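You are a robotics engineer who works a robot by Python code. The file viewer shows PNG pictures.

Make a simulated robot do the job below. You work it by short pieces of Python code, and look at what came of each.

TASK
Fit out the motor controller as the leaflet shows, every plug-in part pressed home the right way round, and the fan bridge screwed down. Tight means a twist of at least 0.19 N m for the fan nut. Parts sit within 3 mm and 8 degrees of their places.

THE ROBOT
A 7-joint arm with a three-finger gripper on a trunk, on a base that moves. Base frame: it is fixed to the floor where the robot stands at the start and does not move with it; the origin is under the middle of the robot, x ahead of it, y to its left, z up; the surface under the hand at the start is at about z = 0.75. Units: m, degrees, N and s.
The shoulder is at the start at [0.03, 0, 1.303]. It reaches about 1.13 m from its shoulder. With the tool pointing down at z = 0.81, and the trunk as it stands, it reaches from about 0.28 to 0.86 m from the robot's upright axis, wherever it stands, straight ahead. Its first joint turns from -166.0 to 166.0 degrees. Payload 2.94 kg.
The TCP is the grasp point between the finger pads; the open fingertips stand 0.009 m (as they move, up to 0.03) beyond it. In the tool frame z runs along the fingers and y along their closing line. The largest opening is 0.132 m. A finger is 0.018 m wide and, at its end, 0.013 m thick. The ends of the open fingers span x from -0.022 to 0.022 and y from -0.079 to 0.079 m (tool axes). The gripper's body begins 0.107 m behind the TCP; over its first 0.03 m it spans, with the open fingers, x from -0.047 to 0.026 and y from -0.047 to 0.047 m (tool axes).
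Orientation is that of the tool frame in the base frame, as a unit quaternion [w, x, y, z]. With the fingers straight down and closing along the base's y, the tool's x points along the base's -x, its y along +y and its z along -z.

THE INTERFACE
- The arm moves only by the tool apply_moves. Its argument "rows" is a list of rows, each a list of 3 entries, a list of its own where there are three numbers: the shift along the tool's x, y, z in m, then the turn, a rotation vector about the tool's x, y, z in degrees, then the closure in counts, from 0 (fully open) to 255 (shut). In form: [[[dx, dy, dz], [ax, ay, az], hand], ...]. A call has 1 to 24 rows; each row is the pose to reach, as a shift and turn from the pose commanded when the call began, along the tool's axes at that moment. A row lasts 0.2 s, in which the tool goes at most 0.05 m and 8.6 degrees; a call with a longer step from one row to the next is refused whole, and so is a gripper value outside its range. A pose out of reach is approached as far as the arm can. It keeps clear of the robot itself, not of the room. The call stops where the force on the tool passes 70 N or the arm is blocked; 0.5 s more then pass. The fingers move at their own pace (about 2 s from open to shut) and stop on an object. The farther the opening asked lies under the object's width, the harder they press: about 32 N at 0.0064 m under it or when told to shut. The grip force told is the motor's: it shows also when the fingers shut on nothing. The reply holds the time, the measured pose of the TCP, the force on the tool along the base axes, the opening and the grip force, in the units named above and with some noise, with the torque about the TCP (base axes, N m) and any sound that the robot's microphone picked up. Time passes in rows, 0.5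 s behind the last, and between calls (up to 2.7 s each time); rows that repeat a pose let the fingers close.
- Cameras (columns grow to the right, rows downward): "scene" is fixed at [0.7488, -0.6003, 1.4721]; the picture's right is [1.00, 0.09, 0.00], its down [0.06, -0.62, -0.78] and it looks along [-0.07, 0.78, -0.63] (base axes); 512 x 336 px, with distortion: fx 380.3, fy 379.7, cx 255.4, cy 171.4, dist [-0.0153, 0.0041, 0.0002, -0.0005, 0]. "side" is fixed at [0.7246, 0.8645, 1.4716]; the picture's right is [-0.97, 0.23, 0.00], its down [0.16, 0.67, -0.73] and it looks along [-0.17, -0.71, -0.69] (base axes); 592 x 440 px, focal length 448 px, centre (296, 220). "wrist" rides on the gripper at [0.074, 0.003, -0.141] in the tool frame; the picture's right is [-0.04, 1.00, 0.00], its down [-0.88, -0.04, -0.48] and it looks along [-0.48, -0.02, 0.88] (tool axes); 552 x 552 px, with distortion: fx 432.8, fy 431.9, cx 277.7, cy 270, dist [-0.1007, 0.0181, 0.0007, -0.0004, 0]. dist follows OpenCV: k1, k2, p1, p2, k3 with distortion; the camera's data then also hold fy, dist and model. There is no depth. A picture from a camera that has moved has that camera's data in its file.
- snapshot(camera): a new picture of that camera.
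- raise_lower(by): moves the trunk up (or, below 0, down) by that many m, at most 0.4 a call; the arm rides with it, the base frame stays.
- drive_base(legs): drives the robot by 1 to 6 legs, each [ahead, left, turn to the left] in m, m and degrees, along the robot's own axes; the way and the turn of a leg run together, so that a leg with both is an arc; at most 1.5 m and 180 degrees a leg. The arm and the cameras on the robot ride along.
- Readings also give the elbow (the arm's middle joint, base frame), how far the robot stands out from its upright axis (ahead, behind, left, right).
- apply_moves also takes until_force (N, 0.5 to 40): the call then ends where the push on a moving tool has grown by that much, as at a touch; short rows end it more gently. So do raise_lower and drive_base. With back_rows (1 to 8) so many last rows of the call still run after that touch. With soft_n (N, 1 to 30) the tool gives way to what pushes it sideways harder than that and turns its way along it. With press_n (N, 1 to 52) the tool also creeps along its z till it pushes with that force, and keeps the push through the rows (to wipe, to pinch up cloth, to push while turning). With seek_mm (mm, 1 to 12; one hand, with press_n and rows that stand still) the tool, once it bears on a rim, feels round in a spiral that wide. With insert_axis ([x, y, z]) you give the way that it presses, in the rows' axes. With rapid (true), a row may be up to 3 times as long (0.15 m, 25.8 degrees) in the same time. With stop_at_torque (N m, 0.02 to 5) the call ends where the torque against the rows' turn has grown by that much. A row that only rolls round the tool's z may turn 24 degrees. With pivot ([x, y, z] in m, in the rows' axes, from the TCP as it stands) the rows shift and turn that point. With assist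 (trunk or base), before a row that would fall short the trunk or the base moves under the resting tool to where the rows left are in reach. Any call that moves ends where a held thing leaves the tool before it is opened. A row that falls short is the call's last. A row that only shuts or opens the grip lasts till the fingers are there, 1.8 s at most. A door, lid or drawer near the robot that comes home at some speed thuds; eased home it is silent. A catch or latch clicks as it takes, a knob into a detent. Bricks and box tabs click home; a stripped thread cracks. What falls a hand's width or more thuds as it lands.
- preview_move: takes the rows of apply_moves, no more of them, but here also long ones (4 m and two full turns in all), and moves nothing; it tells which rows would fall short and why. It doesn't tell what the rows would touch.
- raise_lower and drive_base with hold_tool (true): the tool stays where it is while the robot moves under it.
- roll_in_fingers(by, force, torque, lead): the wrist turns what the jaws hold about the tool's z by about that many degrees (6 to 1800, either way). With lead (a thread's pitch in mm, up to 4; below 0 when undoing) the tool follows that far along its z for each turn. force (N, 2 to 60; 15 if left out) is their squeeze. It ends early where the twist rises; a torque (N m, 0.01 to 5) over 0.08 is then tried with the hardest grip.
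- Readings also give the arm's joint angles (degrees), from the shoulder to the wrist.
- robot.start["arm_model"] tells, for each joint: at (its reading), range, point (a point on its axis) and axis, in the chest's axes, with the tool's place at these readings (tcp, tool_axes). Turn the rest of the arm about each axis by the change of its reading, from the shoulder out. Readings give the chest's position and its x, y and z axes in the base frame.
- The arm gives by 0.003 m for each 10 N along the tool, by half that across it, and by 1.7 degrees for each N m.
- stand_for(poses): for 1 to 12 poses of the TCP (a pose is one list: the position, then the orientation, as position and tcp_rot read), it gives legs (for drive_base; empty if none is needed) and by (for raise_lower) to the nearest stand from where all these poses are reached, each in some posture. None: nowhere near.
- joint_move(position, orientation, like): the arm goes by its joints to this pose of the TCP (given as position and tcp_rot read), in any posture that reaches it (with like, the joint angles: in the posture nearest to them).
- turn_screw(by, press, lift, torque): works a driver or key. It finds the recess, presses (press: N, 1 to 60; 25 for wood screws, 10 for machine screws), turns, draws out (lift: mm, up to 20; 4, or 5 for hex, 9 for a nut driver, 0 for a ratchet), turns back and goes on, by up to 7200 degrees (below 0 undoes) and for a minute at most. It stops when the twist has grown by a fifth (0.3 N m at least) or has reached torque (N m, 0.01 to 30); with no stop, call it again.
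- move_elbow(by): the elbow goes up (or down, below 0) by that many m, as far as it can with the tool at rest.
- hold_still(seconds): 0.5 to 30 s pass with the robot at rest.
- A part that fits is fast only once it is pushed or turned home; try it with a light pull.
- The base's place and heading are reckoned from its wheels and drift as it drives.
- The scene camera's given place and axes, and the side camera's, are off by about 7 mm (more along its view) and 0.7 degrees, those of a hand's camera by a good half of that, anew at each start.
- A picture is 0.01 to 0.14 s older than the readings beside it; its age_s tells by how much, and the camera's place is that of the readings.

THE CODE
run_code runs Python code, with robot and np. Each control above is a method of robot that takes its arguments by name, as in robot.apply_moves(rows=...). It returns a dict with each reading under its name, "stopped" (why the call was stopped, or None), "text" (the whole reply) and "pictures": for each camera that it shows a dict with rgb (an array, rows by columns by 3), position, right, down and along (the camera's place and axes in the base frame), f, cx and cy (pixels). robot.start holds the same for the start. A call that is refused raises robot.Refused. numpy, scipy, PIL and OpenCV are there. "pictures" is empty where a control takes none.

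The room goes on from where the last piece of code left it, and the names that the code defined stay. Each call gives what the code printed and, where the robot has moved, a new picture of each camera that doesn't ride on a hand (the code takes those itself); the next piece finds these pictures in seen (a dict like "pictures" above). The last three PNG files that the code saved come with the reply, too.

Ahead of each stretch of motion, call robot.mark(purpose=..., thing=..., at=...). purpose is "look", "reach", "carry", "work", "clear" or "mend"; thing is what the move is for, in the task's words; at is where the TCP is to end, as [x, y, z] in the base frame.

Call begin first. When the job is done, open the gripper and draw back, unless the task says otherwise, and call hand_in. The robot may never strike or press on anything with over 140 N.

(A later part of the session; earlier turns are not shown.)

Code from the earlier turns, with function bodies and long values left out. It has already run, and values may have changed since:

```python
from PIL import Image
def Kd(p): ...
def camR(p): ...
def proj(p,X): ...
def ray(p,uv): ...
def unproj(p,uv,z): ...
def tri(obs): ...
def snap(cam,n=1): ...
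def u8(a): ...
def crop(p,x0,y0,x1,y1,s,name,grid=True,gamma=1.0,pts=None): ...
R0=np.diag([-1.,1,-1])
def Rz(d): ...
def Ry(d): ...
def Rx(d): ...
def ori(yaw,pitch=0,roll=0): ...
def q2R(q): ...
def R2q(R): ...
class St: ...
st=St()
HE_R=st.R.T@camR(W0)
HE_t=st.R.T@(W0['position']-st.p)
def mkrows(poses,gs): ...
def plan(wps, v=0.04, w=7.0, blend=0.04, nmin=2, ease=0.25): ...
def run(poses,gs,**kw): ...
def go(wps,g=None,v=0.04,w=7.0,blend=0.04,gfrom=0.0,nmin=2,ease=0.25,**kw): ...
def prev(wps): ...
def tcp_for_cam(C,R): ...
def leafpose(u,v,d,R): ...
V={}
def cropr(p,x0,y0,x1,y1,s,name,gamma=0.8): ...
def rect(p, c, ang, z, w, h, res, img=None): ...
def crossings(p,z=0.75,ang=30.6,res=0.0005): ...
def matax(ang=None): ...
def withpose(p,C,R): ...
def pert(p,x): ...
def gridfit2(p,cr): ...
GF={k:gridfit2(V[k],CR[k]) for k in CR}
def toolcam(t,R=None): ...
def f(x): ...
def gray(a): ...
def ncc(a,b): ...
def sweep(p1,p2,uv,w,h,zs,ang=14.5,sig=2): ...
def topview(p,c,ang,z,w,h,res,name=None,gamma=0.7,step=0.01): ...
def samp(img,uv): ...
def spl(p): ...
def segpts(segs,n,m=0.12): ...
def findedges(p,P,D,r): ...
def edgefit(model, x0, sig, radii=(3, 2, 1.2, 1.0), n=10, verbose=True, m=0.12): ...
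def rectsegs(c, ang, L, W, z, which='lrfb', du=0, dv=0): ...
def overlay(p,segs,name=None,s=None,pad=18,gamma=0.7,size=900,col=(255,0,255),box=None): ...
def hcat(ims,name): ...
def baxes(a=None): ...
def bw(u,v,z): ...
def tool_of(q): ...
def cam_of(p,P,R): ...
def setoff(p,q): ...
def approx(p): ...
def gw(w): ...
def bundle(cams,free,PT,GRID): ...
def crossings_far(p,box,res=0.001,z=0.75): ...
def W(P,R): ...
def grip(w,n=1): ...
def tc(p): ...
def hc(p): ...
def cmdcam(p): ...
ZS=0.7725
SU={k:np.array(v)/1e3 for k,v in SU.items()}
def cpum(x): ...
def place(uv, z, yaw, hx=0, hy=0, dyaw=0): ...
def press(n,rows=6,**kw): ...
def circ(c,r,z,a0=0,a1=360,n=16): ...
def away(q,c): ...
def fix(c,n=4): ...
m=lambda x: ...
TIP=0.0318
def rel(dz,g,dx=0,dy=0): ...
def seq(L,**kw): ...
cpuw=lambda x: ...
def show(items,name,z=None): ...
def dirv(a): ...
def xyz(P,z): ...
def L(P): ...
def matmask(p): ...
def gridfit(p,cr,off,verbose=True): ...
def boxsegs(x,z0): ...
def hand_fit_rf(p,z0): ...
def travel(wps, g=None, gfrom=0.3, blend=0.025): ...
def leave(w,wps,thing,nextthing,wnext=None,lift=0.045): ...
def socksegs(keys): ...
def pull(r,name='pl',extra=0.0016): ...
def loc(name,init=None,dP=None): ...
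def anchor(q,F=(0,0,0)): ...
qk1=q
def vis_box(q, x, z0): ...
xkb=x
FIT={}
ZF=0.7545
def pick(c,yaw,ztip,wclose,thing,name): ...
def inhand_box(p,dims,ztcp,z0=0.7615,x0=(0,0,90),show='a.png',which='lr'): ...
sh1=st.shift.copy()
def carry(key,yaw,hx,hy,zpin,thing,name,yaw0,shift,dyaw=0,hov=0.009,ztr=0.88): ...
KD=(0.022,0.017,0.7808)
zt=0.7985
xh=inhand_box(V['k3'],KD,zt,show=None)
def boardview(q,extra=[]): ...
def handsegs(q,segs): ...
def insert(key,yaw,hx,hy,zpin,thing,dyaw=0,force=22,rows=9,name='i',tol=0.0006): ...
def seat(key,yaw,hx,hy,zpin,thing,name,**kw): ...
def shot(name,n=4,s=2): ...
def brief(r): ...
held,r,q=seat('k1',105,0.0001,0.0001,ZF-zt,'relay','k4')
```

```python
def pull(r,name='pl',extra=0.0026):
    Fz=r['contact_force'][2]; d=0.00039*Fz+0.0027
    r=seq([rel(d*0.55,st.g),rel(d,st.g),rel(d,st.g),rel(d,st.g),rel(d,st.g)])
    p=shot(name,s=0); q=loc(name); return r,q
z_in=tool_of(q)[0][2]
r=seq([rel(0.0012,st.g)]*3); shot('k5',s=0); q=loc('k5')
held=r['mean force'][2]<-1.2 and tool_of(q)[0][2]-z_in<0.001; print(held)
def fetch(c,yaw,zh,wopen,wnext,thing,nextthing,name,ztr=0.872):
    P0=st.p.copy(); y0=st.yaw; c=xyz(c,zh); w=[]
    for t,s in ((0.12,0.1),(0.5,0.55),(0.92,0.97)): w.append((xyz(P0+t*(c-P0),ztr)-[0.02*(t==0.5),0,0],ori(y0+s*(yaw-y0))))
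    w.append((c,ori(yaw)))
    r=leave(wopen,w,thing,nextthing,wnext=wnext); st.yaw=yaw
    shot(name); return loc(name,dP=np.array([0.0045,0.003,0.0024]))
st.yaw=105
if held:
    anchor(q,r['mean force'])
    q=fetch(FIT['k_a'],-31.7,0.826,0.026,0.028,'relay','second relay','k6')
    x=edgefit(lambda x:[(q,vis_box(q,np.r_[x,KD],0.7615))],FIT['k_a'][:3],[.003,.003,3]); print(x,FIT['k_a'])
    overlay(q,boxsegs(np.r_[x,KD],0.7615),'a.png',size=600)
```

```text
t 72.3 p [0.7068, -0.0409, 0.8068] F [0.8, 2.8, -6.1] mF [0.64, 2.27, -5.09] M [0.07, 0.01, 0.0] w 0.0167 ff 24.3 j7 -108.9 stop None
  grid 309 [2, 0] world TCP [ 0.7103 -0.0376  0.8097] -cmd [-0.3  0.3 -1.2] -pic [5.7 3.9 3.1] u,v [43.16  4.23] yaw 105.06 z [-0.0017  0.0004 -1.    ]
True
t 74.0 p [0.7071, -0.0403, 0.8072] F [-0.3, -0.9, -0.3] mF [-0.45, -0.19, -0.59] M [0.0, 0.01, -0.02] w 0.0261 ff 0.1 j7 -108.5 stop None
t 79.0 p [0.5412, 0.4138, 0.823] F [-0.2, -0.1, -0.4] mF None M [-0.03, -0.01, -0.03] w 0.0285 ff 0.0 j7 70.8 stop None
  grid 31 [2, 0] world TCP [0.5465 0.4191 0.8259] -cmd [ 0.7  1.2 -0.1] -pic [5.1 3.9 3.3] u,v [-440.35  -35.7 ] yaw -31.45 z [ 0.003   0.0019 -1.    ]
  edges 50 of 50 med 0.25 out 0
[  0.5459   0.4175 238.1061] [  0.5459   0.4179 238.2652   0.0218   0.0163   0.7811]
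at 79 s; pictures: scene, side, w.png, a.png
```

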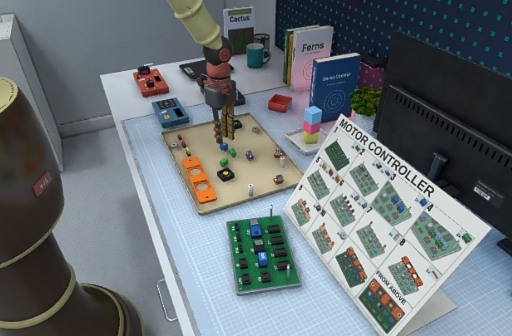

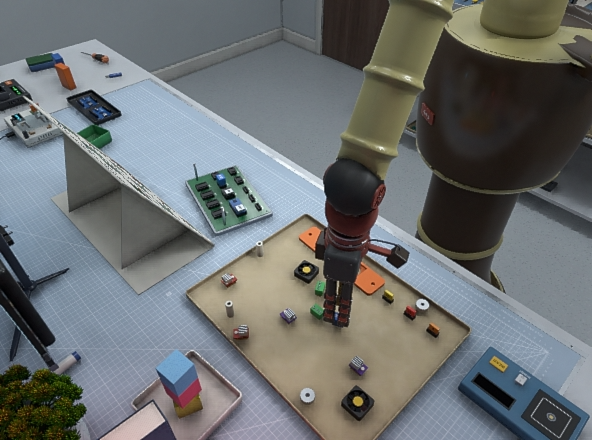

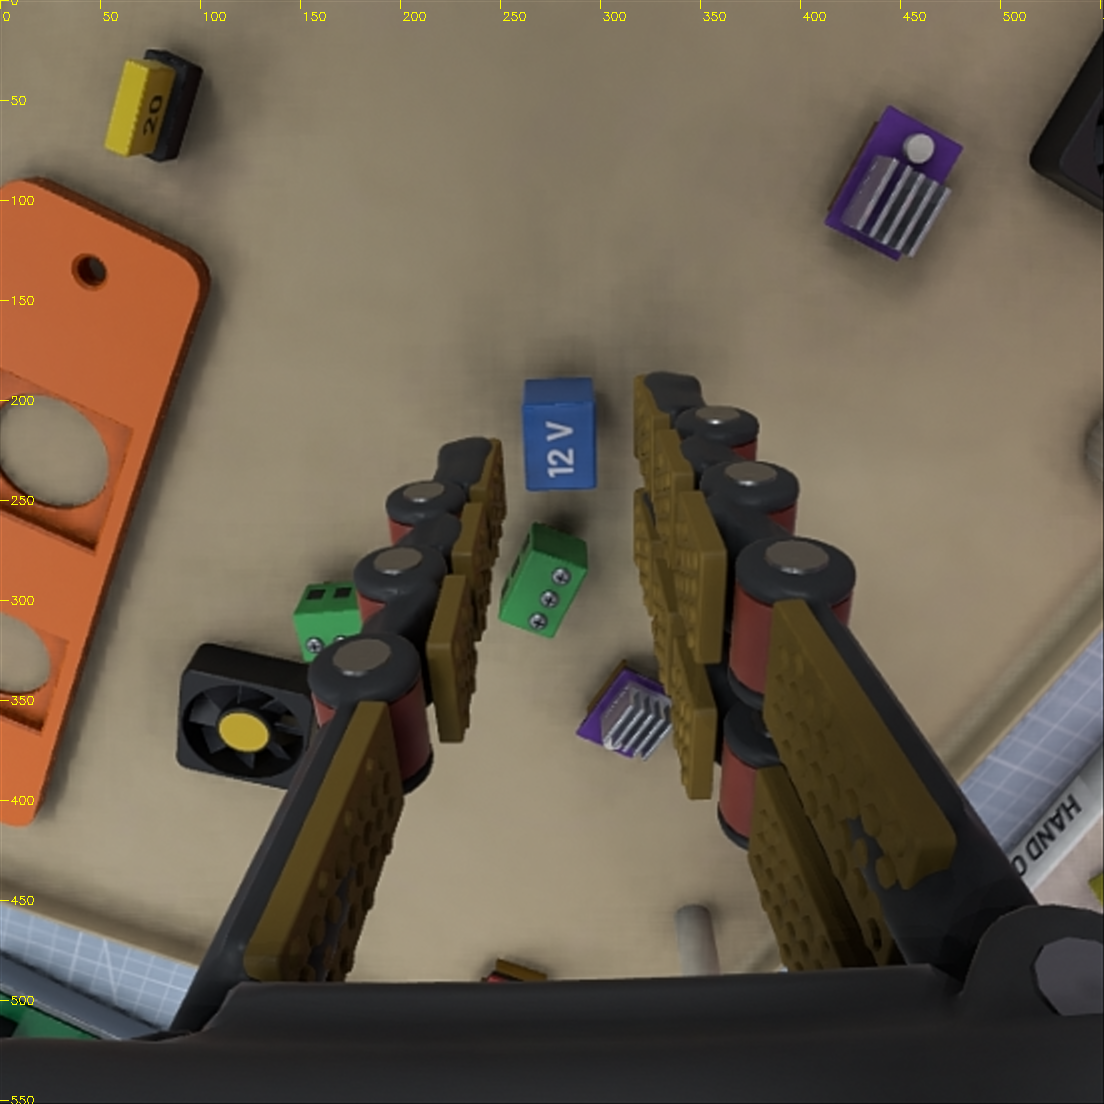

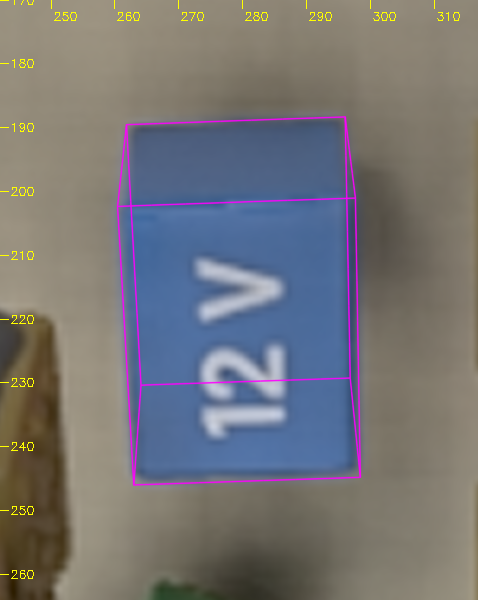

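```python
def pull(r,name='pl',extra=0.0026):
    Fz=r['contact_force'][2]; d=0.00039*Fz+0.0025
    r=seq([rel(d*0.55,st.g),rel(d,st.g),rel(d,st.g),rel(d,st.g),rel(d,st.g)])
    p=shot(name,s=0); q=loc(name); return r,q
def zest(name,q):
    # TCP height at the grasp: the commanded one, the picture's, and the grid's where there is enough of it
    zs=[st.p[2],V[name]['pt'][2]+0.0026]
    if len(GF[name][1])>100: zs+=[tool_of(q)[0][2]]*3
    print('  z estimates',np.round(zs[:3],4)); return float(np.mean(zs))
qk6=q; anchor(q); sh1=st.shift.copy()
r,q=pick(x,x[2]-270,0.767,0.009,'second relay','k7')
zt=zest('k7',q); xh=inhand_box(V['k7'],KD,zt,show='b.png')
if 0.016<r['gripper_width']<0.018:
    r,q=carry('k2',105,xh[0],0.0001,ZF-zt,'second relay','k8',st.yaw,sh1); st.yaw=105
    xh=inhand_box(V['k8'],KD,zt,show=None)
    boardview(q,handsegs(q,boxsegs(np.r_[xh,KD[0],KD[1],KD[2]-zt],0.7615-zt)))
```

```text
t 80.7 p [0.5403, 0.4122, 0.7959] F [-0.1, -0.3, 0.5] mF None M [0.01, -0.02, 0.01] w 0.0285 ff 0.1 j7 71.1 stop None
t 81.9 p [0.5403, 0.412, 0.7959] F [0.4, -0.6, -0.4] mF [0.35, 0.22, 0.25] M [0.0, 0.0, 0.0] w 0.0173 ff 23.9 j7 71.1 stop None
  grid 12 [2, 0] world TCP [0.5467 0.4179 0.7983] -cmd [ 0.8  0.4 -0.5] -pic [4.  4.2 2.8] u,v [-439.19  -35.88] yaw -31.97 z [ 0.0023 -0.0001 -1.    ]
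  z estimates [0.7988 0.7981]
  edges 50 of 50 med 0.30 out 5
  in hand mm [-0.47  0.07] ang 89.85
t 86.8 p [0.7151, -0.0813, 0.8229] F [0.0, -0.4, -0.2] mF None M [0.01, -0.01, 0.01] w 0.0173 ff 23.4 j7 -112.3 stop None
  grid 381 [2, 0] world TCP [ 0.7178 -0.0782  0.8253] -cmd [-2.8 -2.1 -0.2] -pic [4.5 4.1 1.6] u,v [84.3   1.02] yaw 105.01 z [ 0.0014  0.0016 -1.    ]
  edges 49 of 50 med 0.16 out 0
  in hand mm [-0.57  0.09] ang 89.65
at 87 s; pictures: scene, side, b.png, a.png
```

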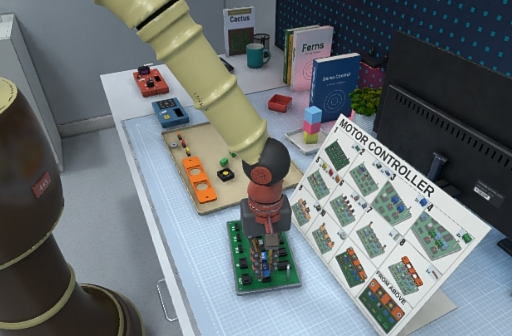

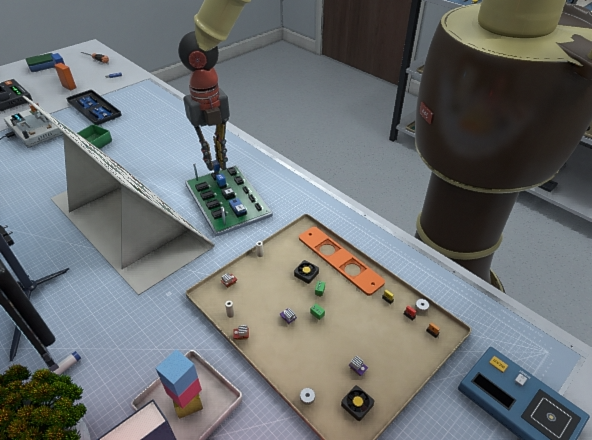

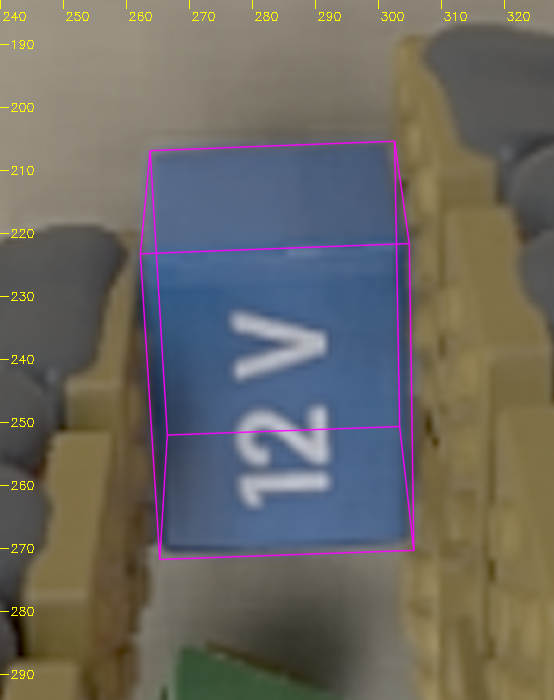

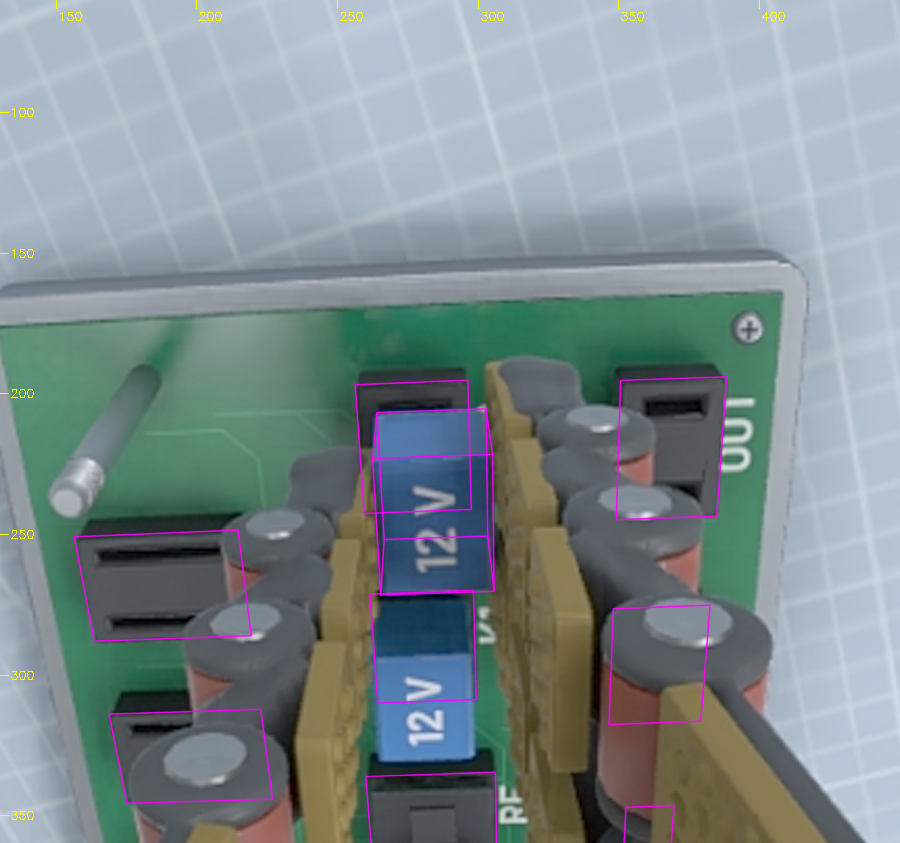

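```python
anchor(q)
held,r,q=seat('k2',105,-0.0005,0.0001,ZF-zt,'second relay','k9')
boardview(q)
if held:
    q=fetch(FIT['t_b'],FIT['t_b'][2]+90,0.823,0.026,0.027,'second relay','terminal block','t1')
    TD=(0.0237,0.0157,0.7768)
    x=edgefit(lambda x:[(q,vis_box(q,np.r_[x,TD],0.7615))],FIT['t_b'][:3],[.003,.003,3]); print(x,FIT['t_b'])
    overlay(q,boxsegs(np.r_[x,TD],0.7615),'b.png',size=600)
```

```text
t 87.8 p [0.7168, -0.0784, 0.8158] F [0.6, 0.1, -0.8] mF None M [-0.01, 0.03, 0.0] w 0.0173 ff 23.6 j7 -112.0 stop None
  grid 364 [2, 0] world TCP [ 0.7206 -0.0752  0.8185] -cmd [0.  0.9 0.8] -pic [3.6 3.9 2.8] u,v [82.13  4.54] yaw 104.96 z [ 0.0017  0.001  -1.    ]
  pin error mm [0.1 0.9]
t 88.2 p [0.7173, -0.0786, 0.8151] F [0.7, 0.2, 0.6] mF None M [0.01, 0.02, 0.01] w 0.0173 ff 23.9 j7 -112.1 stop None
  grid 360 [2, 0] world TCP [ 0.721  -0.0754  0.8182] -cmd [0.5 1.5 0.9] -pic [5.1 2.8 2. ] u,v [82.44  4.86] yaw 104.98 z [ 0.0013  0.0011 -1.    ]
  pin error mm [0.46 0.68]
t 90.2 p [0.7168, -0.0791, 0.8074] F [-8.4, 3.0, 20.3] mF [-6.08, 2.05, 15.4] M [0.02, 0.33, 0.01] w 0.0173 ff 24.4 j7 -112.0 stop None
    heard: snap
  grid 335 [2, 0] world TCP [ 0.7207 -0.0756  0.81  ] -cmd [3.9 3.5 2.6] -pic [4.7 3.3 1.6] u,v [82.62  4.47] yaw 104.97 z [-0.0059  0.002  -1.    ]
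  pin tips below socket top (if no slip): 6.4 mm
t 91.3 p [0.7166, -0.0792, 0.8075] F [-0.7, 2.2, -0.3] mF [-1.89, 1.57, 0.87] M [0.06, 0.15, 0.01] w 0.0173 ff 23.6 j7 -112.2 stop None
  grid 338 [2, 0] world TCP [ 0.7206 -0.0757  0.8101] -cmd [ 3.8  3.4 -7.8] -pic [3.8 1.7 1.3] u,v [82.62  4.33] yaw 104.99 z [-0.0029  0.003  -1.    ]
held False
at 91 s; pictures: scene, side, a.png
```

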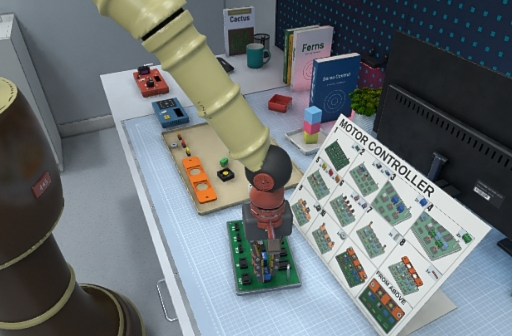

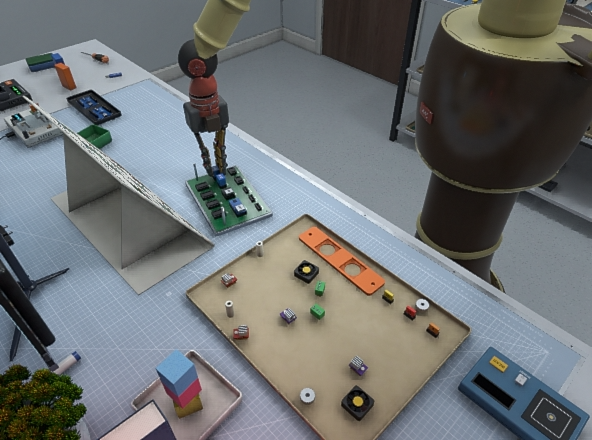

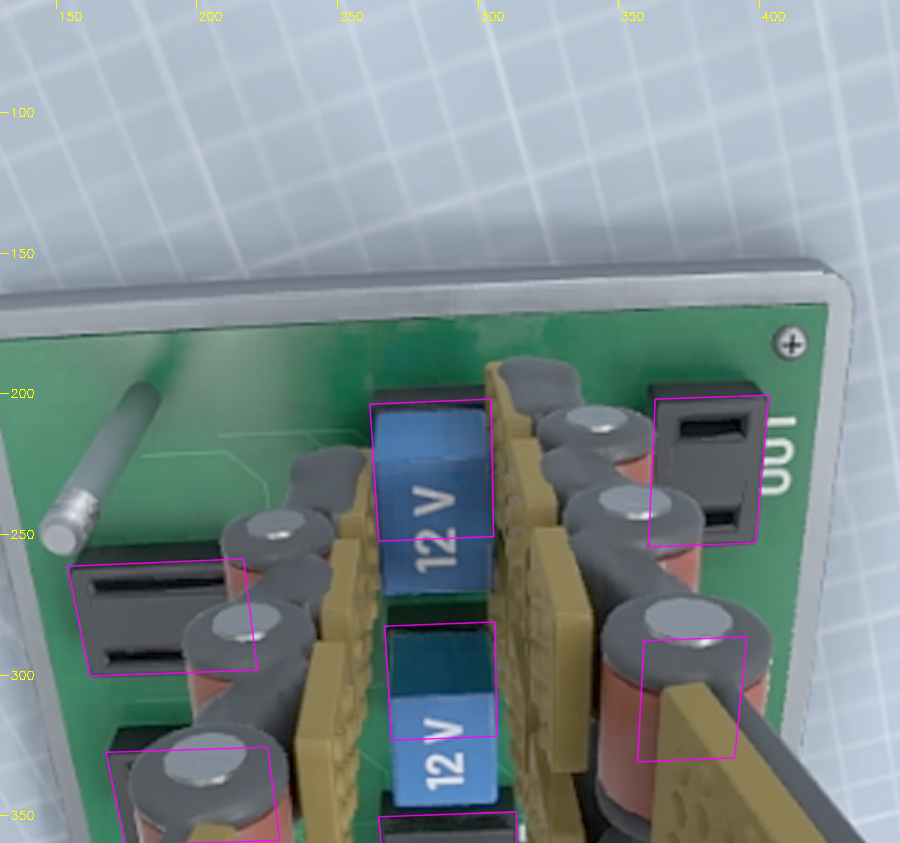

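```python
def pull(r,name='pl',extra=0.0026):
    d=0.0118
    r=seq([rel(d*0.55,st.g),rel(d,st.g),rel(d,st.g),rel(d,st.g),rel(d,st.g)])
    p=shot(name,s=0); q=loc(name); return r,q
def seat(key,yaw,hx,hy,zpin,thing,name,**kw):
    r,q=insert(key,yaw,hx,hy,zpin,thing,name=name,tol=0.0011,**kw)
    if 'snap' not in r['text']: print('NO SNAP'); return False,r,q
    z_in=tool_of(q)[0][2]; r,q=pull(r,name+'p')
    if r['mean force'][2]>-1.0 and tool_of(q)[0][2]-z_in<0.0006:
        r=seq([rel(0.0012,st.g)]*3); shot(name+'p',s=0); q=loc(name+'p')
    held=r['mean force'][2]<-1.0 and tool_of(q)[0][2]-z_in<0.001 and 'heard' not in r['text']; print('held',held)
    anchor(q,r['mean force']); return held,r,q
z_in=tool_of(q)[0][2]
r=seq([rel(0.0014,st.g)]*3); shot('k10',s=0); q=loc('k10')
held=r['mean force'][2]<-1.2 and tool_of(q)[0][2]-z_in<0.001; print(held)
if held:
    anchor(q,r['mean force'])
    q=fetch(FIT['t_b'],FIT['t_b'][2]+90,0.823,0.026,0.027,'second relay','terminal block','t1')
    TD=(0.0237,0.0157,0.7768)
    x=edgefit(lambda x:[(q,vis_box(q,np.r_[x,TD],0.7615))],FIT['t_b'][:3],[.003,.003,3]); print(x,FIT['t_b'])
    overlay(q,boxsegs(np.r_[x,TD],0.7615),'b.png',size=600)
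```

```text
t 92.0 p [0.7166, -0.0791, 0.8075] F [-2.8, 0.1, -4.8] mF [-1.79, 0.17, -4.2] M [0.01, 0.1, 0.02] w 0.0173 ff 23.8 j7 -112.0 stop None
  grid 336 [2, 0] world TCP [ 0.7206 -0.0756  0.8101] -cmd [-0.3  0.3 -1. ] -pic [3.8 1.8 1.3] u,v [82.58  4.35] yaw 104.97 z [-0.0032  0.0019 -1.    ]
True
t 93.7 p [0.7171, -0.079, 0.8079] F [0.7, -0.1, -0.3] mF [-0.2, -0.48, -0.3] M [0.02, -0.02, 0.02] w 0.0259 ff 0.0 j7 -111.9 stop None
t 97.5 p [0.5767, 0.3866, 0.8181] F [0.2, -0.2, -0.3] mF None M [0.01, -0.01, 0.0] w 0.0259 ff 0.2 j7 -86.9 stop None
  grid 84 [2, 0] world TCP [0.5826 0.3905 0.8215] -cmd [ 3.9  0.4 -1.5] -pic [5.8 3.3 3. ] u,v [-403.34   -8.3 ] yaw 122.49 z [ 0.0005 -0.0075 -1.    ]
  edges 50 of 50 med 0.20 out 0
[ 0.5783  0.3897 32.36  ] [ 0.5787  0.39   32.7759  0.0236  0.0154  0.7767]
at 97 s; pictures: scene, side, w.png, b.png
```

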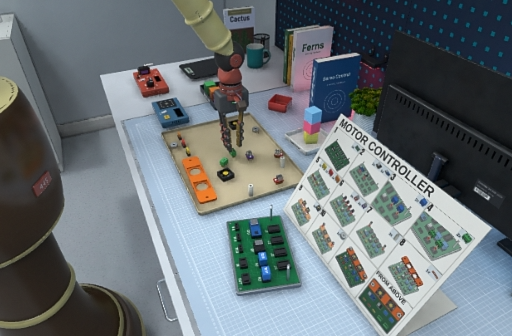

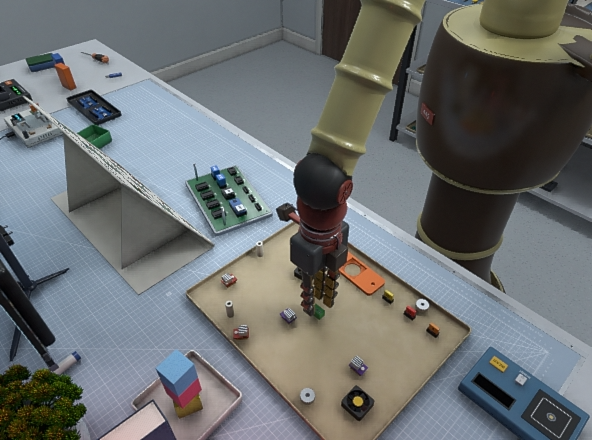

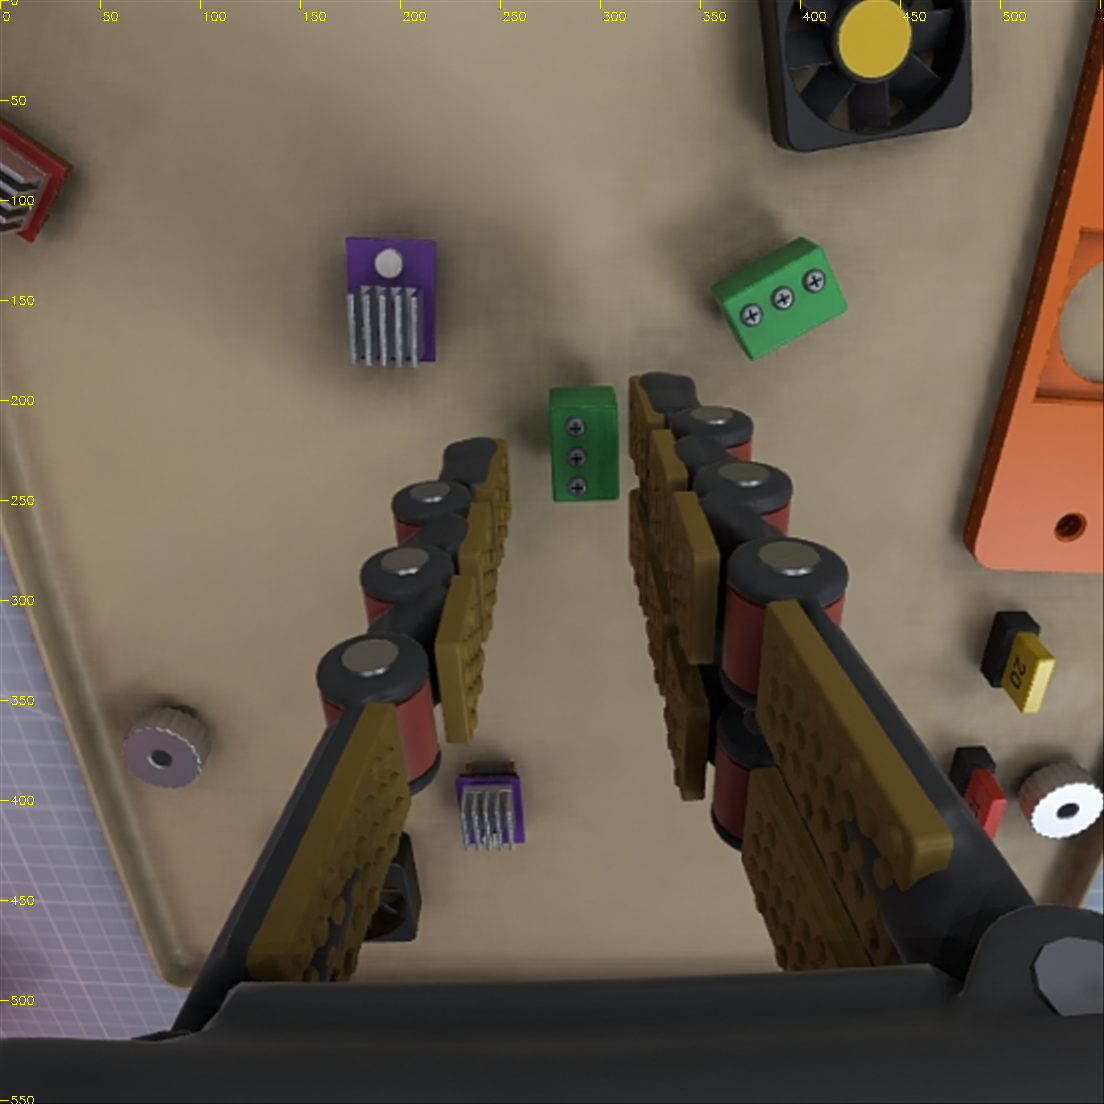

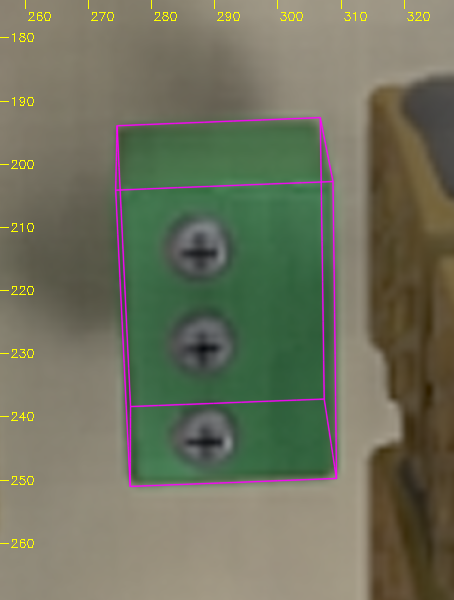

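```python
qt1=q; anchor(q); sh1=st.shift.copy()
r,q=pick(x,x[2]+90,0.766,0.008,'terminal block','t2')
zt=zest('t2',q); xh=inhand_box(V['t2'],TD,zt,show='b.png')
if 0.0145<r['gripper_width']<0.018:
    r,q=carry('in',105,xh[0],0.0001,ZF-zt,'terminal block','t3',st.yaw,sh1*0.5,ztr=0.875); st.yaw=105
    xh=inhand_box(V['t3'],TD,zt,show=None)
    boardview(q,handsegs(q,boxsegs(np.r_[xh,TD[0],TD[1],TD[2]-zt],0.7615-zt)))
```

```text
t 99.1 p [0.5728, 0.3866, 0.7951] F [0.2, 0.3, 0.4] mF None M [-0.02, 0.02, -0.01] w 0.0259 ff 0.1 j7 -87.3 stop None
t 100.3 p [0.5715, 0.3858, 0.7945] F [-0.2, 0.4, -0.8] mF [-0.12, -0.1, -0.01] M [0.04, -0.01, 0.05] w 0.016 ff 22.1 j7 -87.3 stop None
  grid 24 [2, 0] world TCP [0.578  0.39   0.7974] -cmd [-0.2  0.2 -0.4] -pic [6.2 3.2 3.8] u,v [-404.04  -12.82] yaw 122.48 z [ 0.0032  0.0008 -1.    ]
  z estimates [0.7978 0.7962]
  edges 50 of 50 med 0.31 out 2
  in hand mm [-0.69  0.02] ang 88.99
t 103.9 p [0.6632, -0.0468, 0.8185] F [-0.7, 0.7, -0.5] mF None M [-0.01, 0.01, -0.01] w 0.016 ff 21.5 j7 -110.3 stop None
  grid 228 [2, 0] world TCP [ 0.6668 -0.0429  0.8213] -cmd [ 0.7 -0.  -2.7] -pic [4.1 3.6 2.1] u,v [ 37.03 -39.09] yaw 105.40 z [ 0.005   0.0024 -1.    ]
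  edges 50 of 50 med 0.23 out 2
  in hand mm [-0.62  0.06] ang 88.86
at 104 s; pictures: scene, side, b.png, a.png
```

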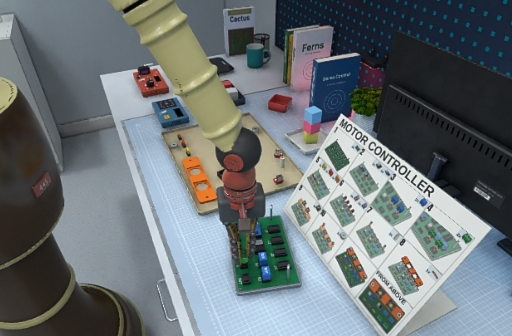

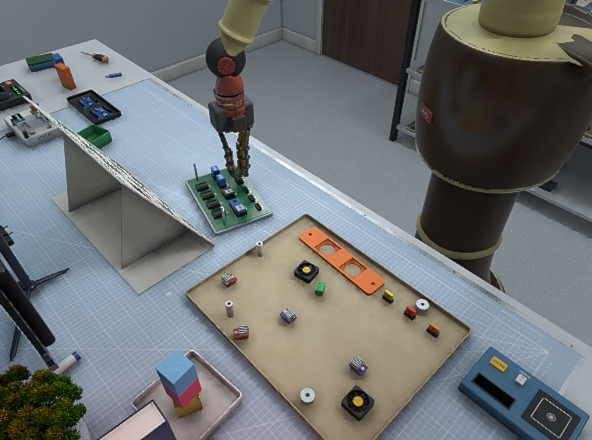

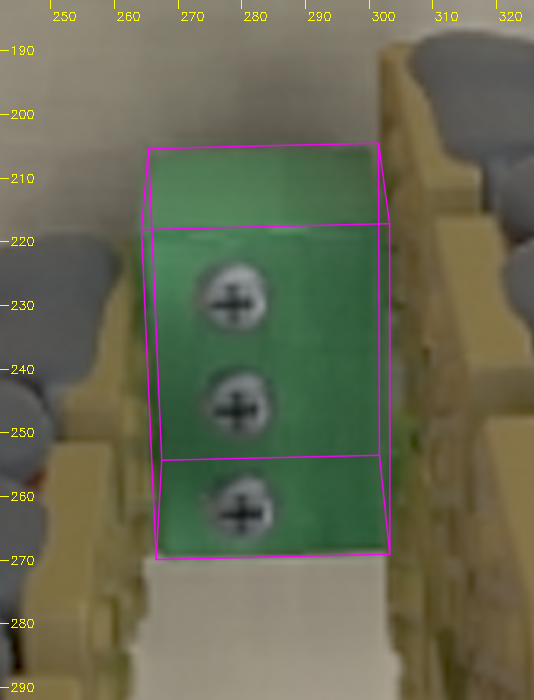

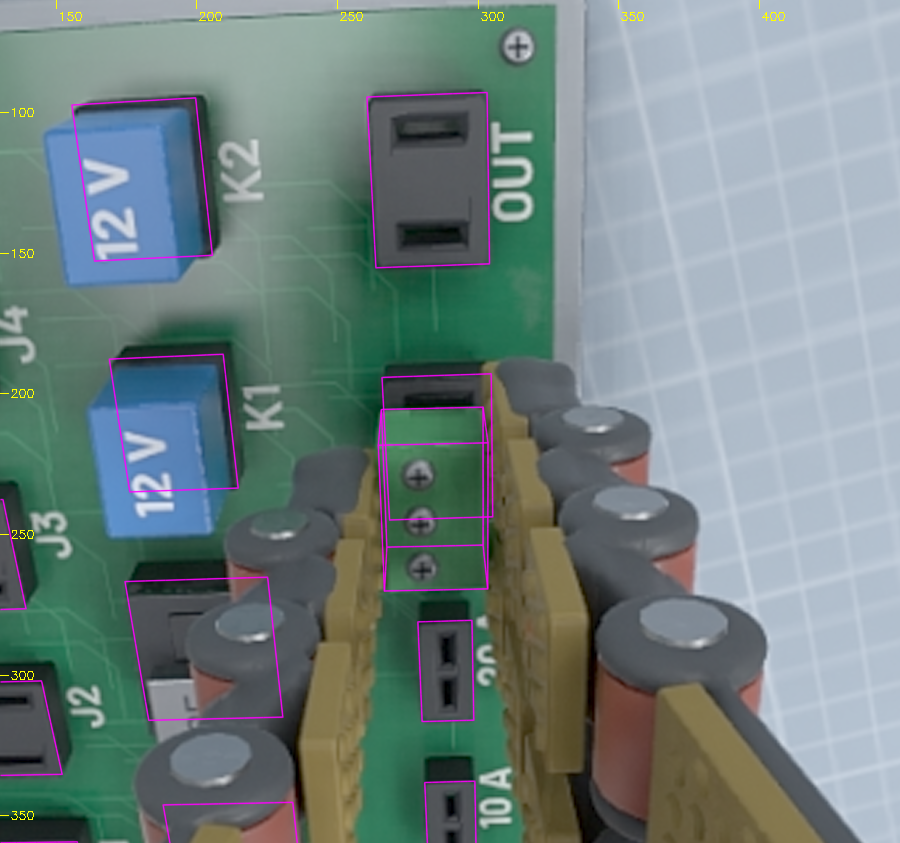

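```python
anchor(q)
held,r,q=seat('in',105,-0.0006,0.0001,ZF-zt,'terminal block','t4',dyaw=-0.4)
boardview(q)
if held:
    q=fetch(FIT['t_a'],FIT['t_a'][2]+90,0.823,0.024,0.027,'terminal block','second terminal block','t5')
    x=edgefit(lambda x:[(q,vis_box(q,np.r_[x,TD],0.7615))],FIT['t_a'][:3],[.003,.003,3]); print(x,FIT['t_a'])
    overlay(q,boxsegs(np.r_[x,TD],0.7615),'b.png',size=600)
```

```text
t 104.7 p [0.6624, -0.0467, 0.814] F [0.4, -0.6, 0.0] mF None M [-0.04, -0.02, -0.03] w 0.016 ff 21.8 j7 -109.4 stop None
  grid 215 [2, 0] world TCP [ 0.6655 -0.0428  0.816 ] -cmd [-0.6  0.1 -0.2] -pic [4.8 3.1 2.6] u,v [ 36.62 -40.36] yaw 104.89 z [-0.0027 -0.0001 -1.    ]
  pin error mm [-0.73  0.12]
t 106.6 p [0.6628, -0.0459, 0.8069] F [-5.0, 0.1, 22.8] mF [-3.53, -0.56, 15.89] M [-0.04, 0.11, -0.04] w 0.016 ff 21.5 j7 -109.3 stop None
    heard: snap
  grid 206 [2, 0] world TCP [ 0.6663 -0.0426  0.8088] -cmd [3.5 3.3 1.9] -pic [3.9 3.1 2.2] u,v [ 36.64 -39.54] yaw 104.90 z [-0.0034 -0.0007 -1.    ]
  pin tips below socket top (if no slip): 6.2 mm
t 107.7 p [0.6626, -0.046, 0.807] F [3.6, -1.1, -7.0] mF [1.61, -0.81, -5.19] M [-0.01, -0.12, 0.03] w 0.016 ff 21.6 j7 -109.5 stop None
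  grid 213 [2, 0] world TCP [ 0.6661 -0.0427  0.8088] -cmd [ 3.3  3.2 -9.9] -pic [4.2 3.2 1.7] u,v [ 36.64 -39.71] yaw 104.91 z [-0.0004  0.0004 -1.    ]
held True
t 109.5 p [0.6628, -0.0455, 0.8073] F [-1.0, 0.0, 0.0] mF [-0.08, -0.43, -0.66] M [-0.02, -0.02, 0.01] w 0.023 ff 0.1 j7 -109.3 stop None
t 113.0 p [0.554, 0.3343, 0.8217] F [0.1, 0.5, -0.5] mF None M [0.0, 0.01, -0.01] w 0.0273 ff 0.0 j7 -28.9 stop None
  grid 58 [2, 0] world TCP [0.5593 0.3404 0.8231] -cmd [-0.   2.4  0.1] -pic [5.8 3.9 1.1] u,v [-361.07  -43.75] yaw 60.91 z [-0.002   0.0014 -1.    ]
  edges 50 of 50 med 0.22 out 0
[  0.5589   0.3385 -29.7956] [  0.5593   0.338  -29.4177   0.0234   0.0157   0.777 ]
at 113 s; pictures: scene, side, a.png, w.png, b.png
```

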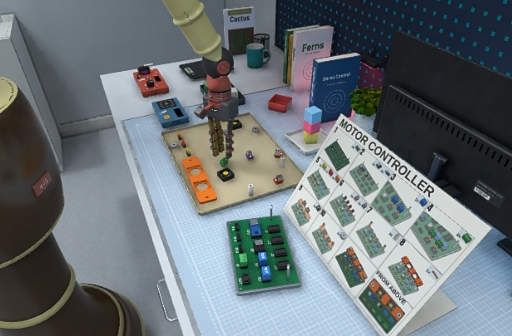

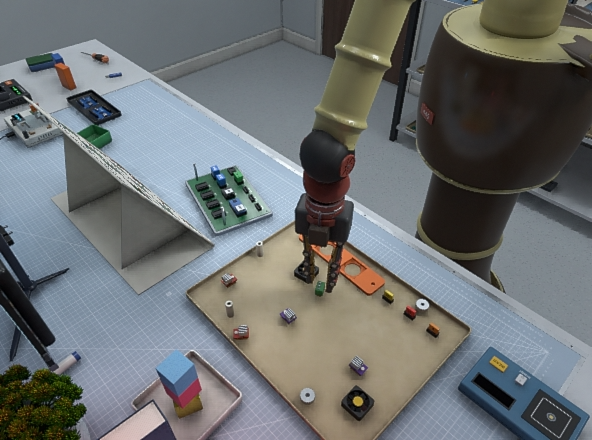

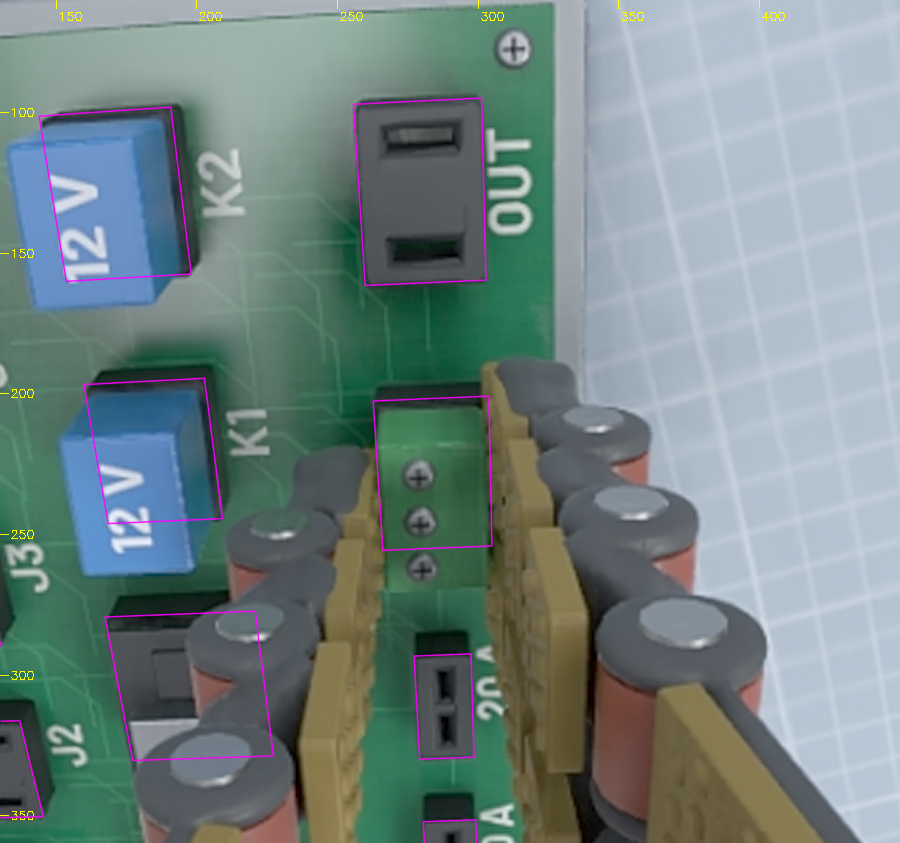

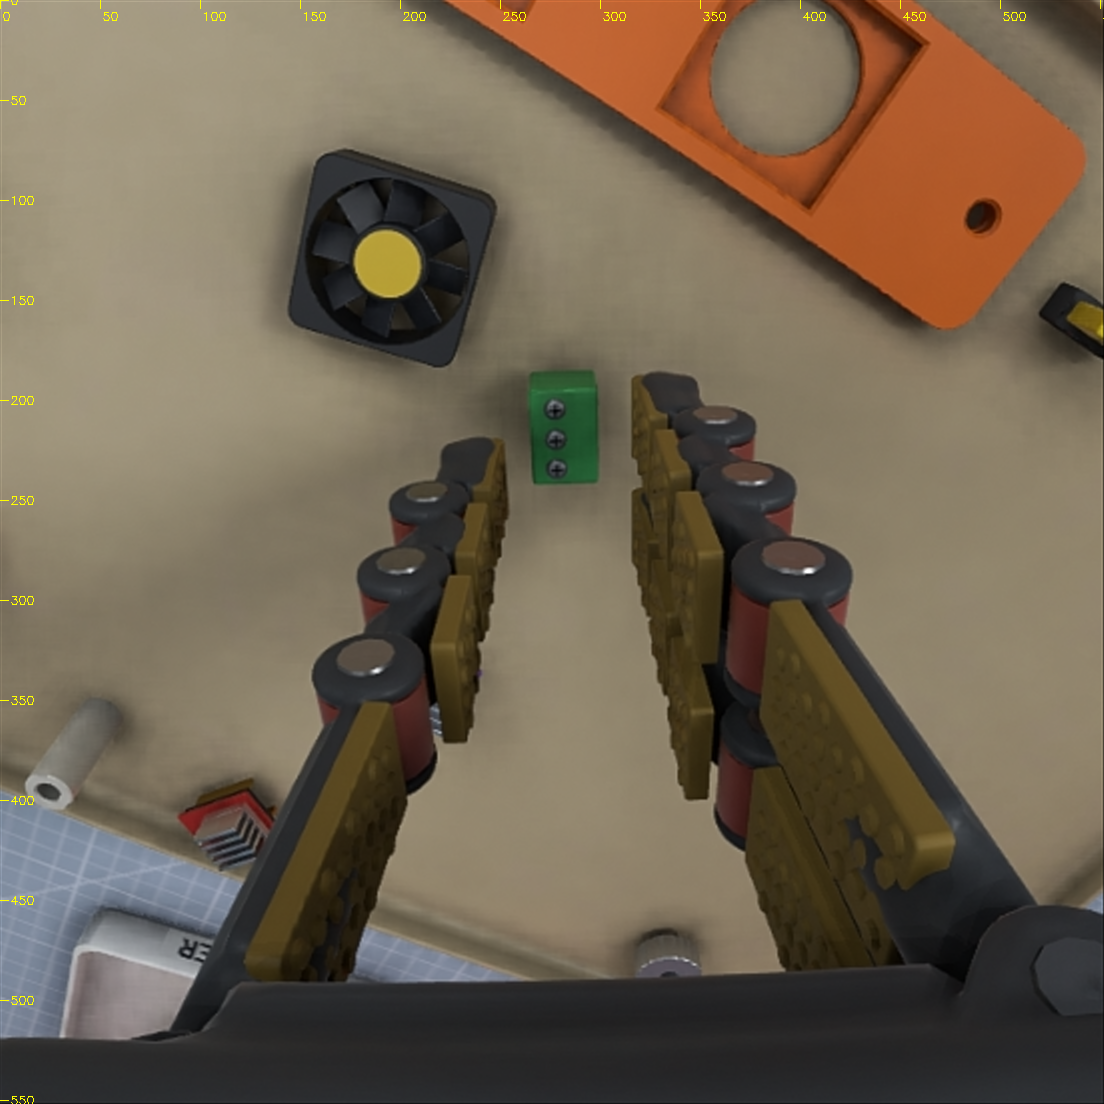

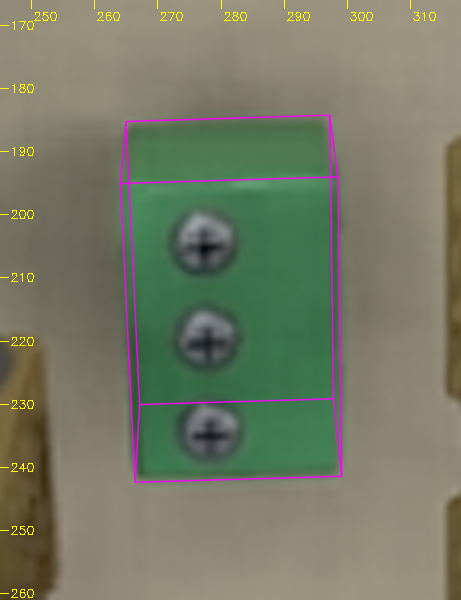

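```python
def pull(r,name='pl',d=0.0113):
    r=seq([rel(d*0.55,st.g),rel(d,st.g),rel(d,st.g),rel(d,st.g),rel(d,st.g)])
    p=shot(name,s=0); q=loc(name); return r,q
qt5=q; anchor(q); sh1=st.shift.copy()
r,q=pick(x,x[2]+90,0.766,0.008,'second terminal block','t6')
zt=zest('t6',q); xh=inhand_box(V['t6'],TD,zt,show='b.png')
if 0.0145<r['gripper_width']<0.018:
    r,q=carry('out',105,xh[0],0.0001,ZF-zt,'second terminal block','t7',st.yaw,sh1*0.5,ztr=0.875); st.yaw=105
    xh=inhand_box(V['t7'],TD,zt,show=None)
    boardview(q,handsegs(q,boxsegs(np.r_[xh,TD[0],TD[1],TD[2]-zt],0.7615-zt)))
```

```text
t 114.7 p [0.5535, 0.3322, 0.7953] F [-0.9, -0.6, -0.1] mF None M [0.0, 0.0, -0.02] w 0.0273 ff 0.0 j7 -27.5 stop None
t 115.8 p [0.5541, 0.3315, 0.7955] F [0.1, -0.5, -0.5] mF [0.11, 0.08, 0.04] M [-0.01, -0.03, -0.01] w 0.016 ff 21.4 j7 -27.5 stop None
  grid 35 [2, 0] world TCP [0.5582 0.3362 0.7983] -cmd [-0.7 -2.3  0.5] -pic [5.5 3.2 3.6] u,v [-357.24  -45.93] yaw 60.11 z [-0.      0.0002 -1.    ]
  z estimates [0.7978 0.7973]
  edges 50 of 50 med 0.18 out 0
  in hand mm [1.02 0.07] ang 89.67
t 119.6 p [0.6713, -0.0935, 0.8246] F [0.1, -0.2, -0.9] mF None M [-0.04, 0.02, -0.01] w 0.016 ff 21.4 j7 -113.1 stop None
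  grid 269 [2, 0] world TCP [ 0.6747 -0.0897  0.8266] -cmd [-3.2 -2.8  2. ] -pic [4.2 2.1 2.7] u,v [ 84.3  -43.61] yaw 104.88 z [ 0.0024 -0.0034 -1.    ]
  edges 50 of 50 med 0.24 out 1
  in hand mm [1.15 0.08] ang 89.47
at 120 s; pictures: scene, side, b.png, a.png
```

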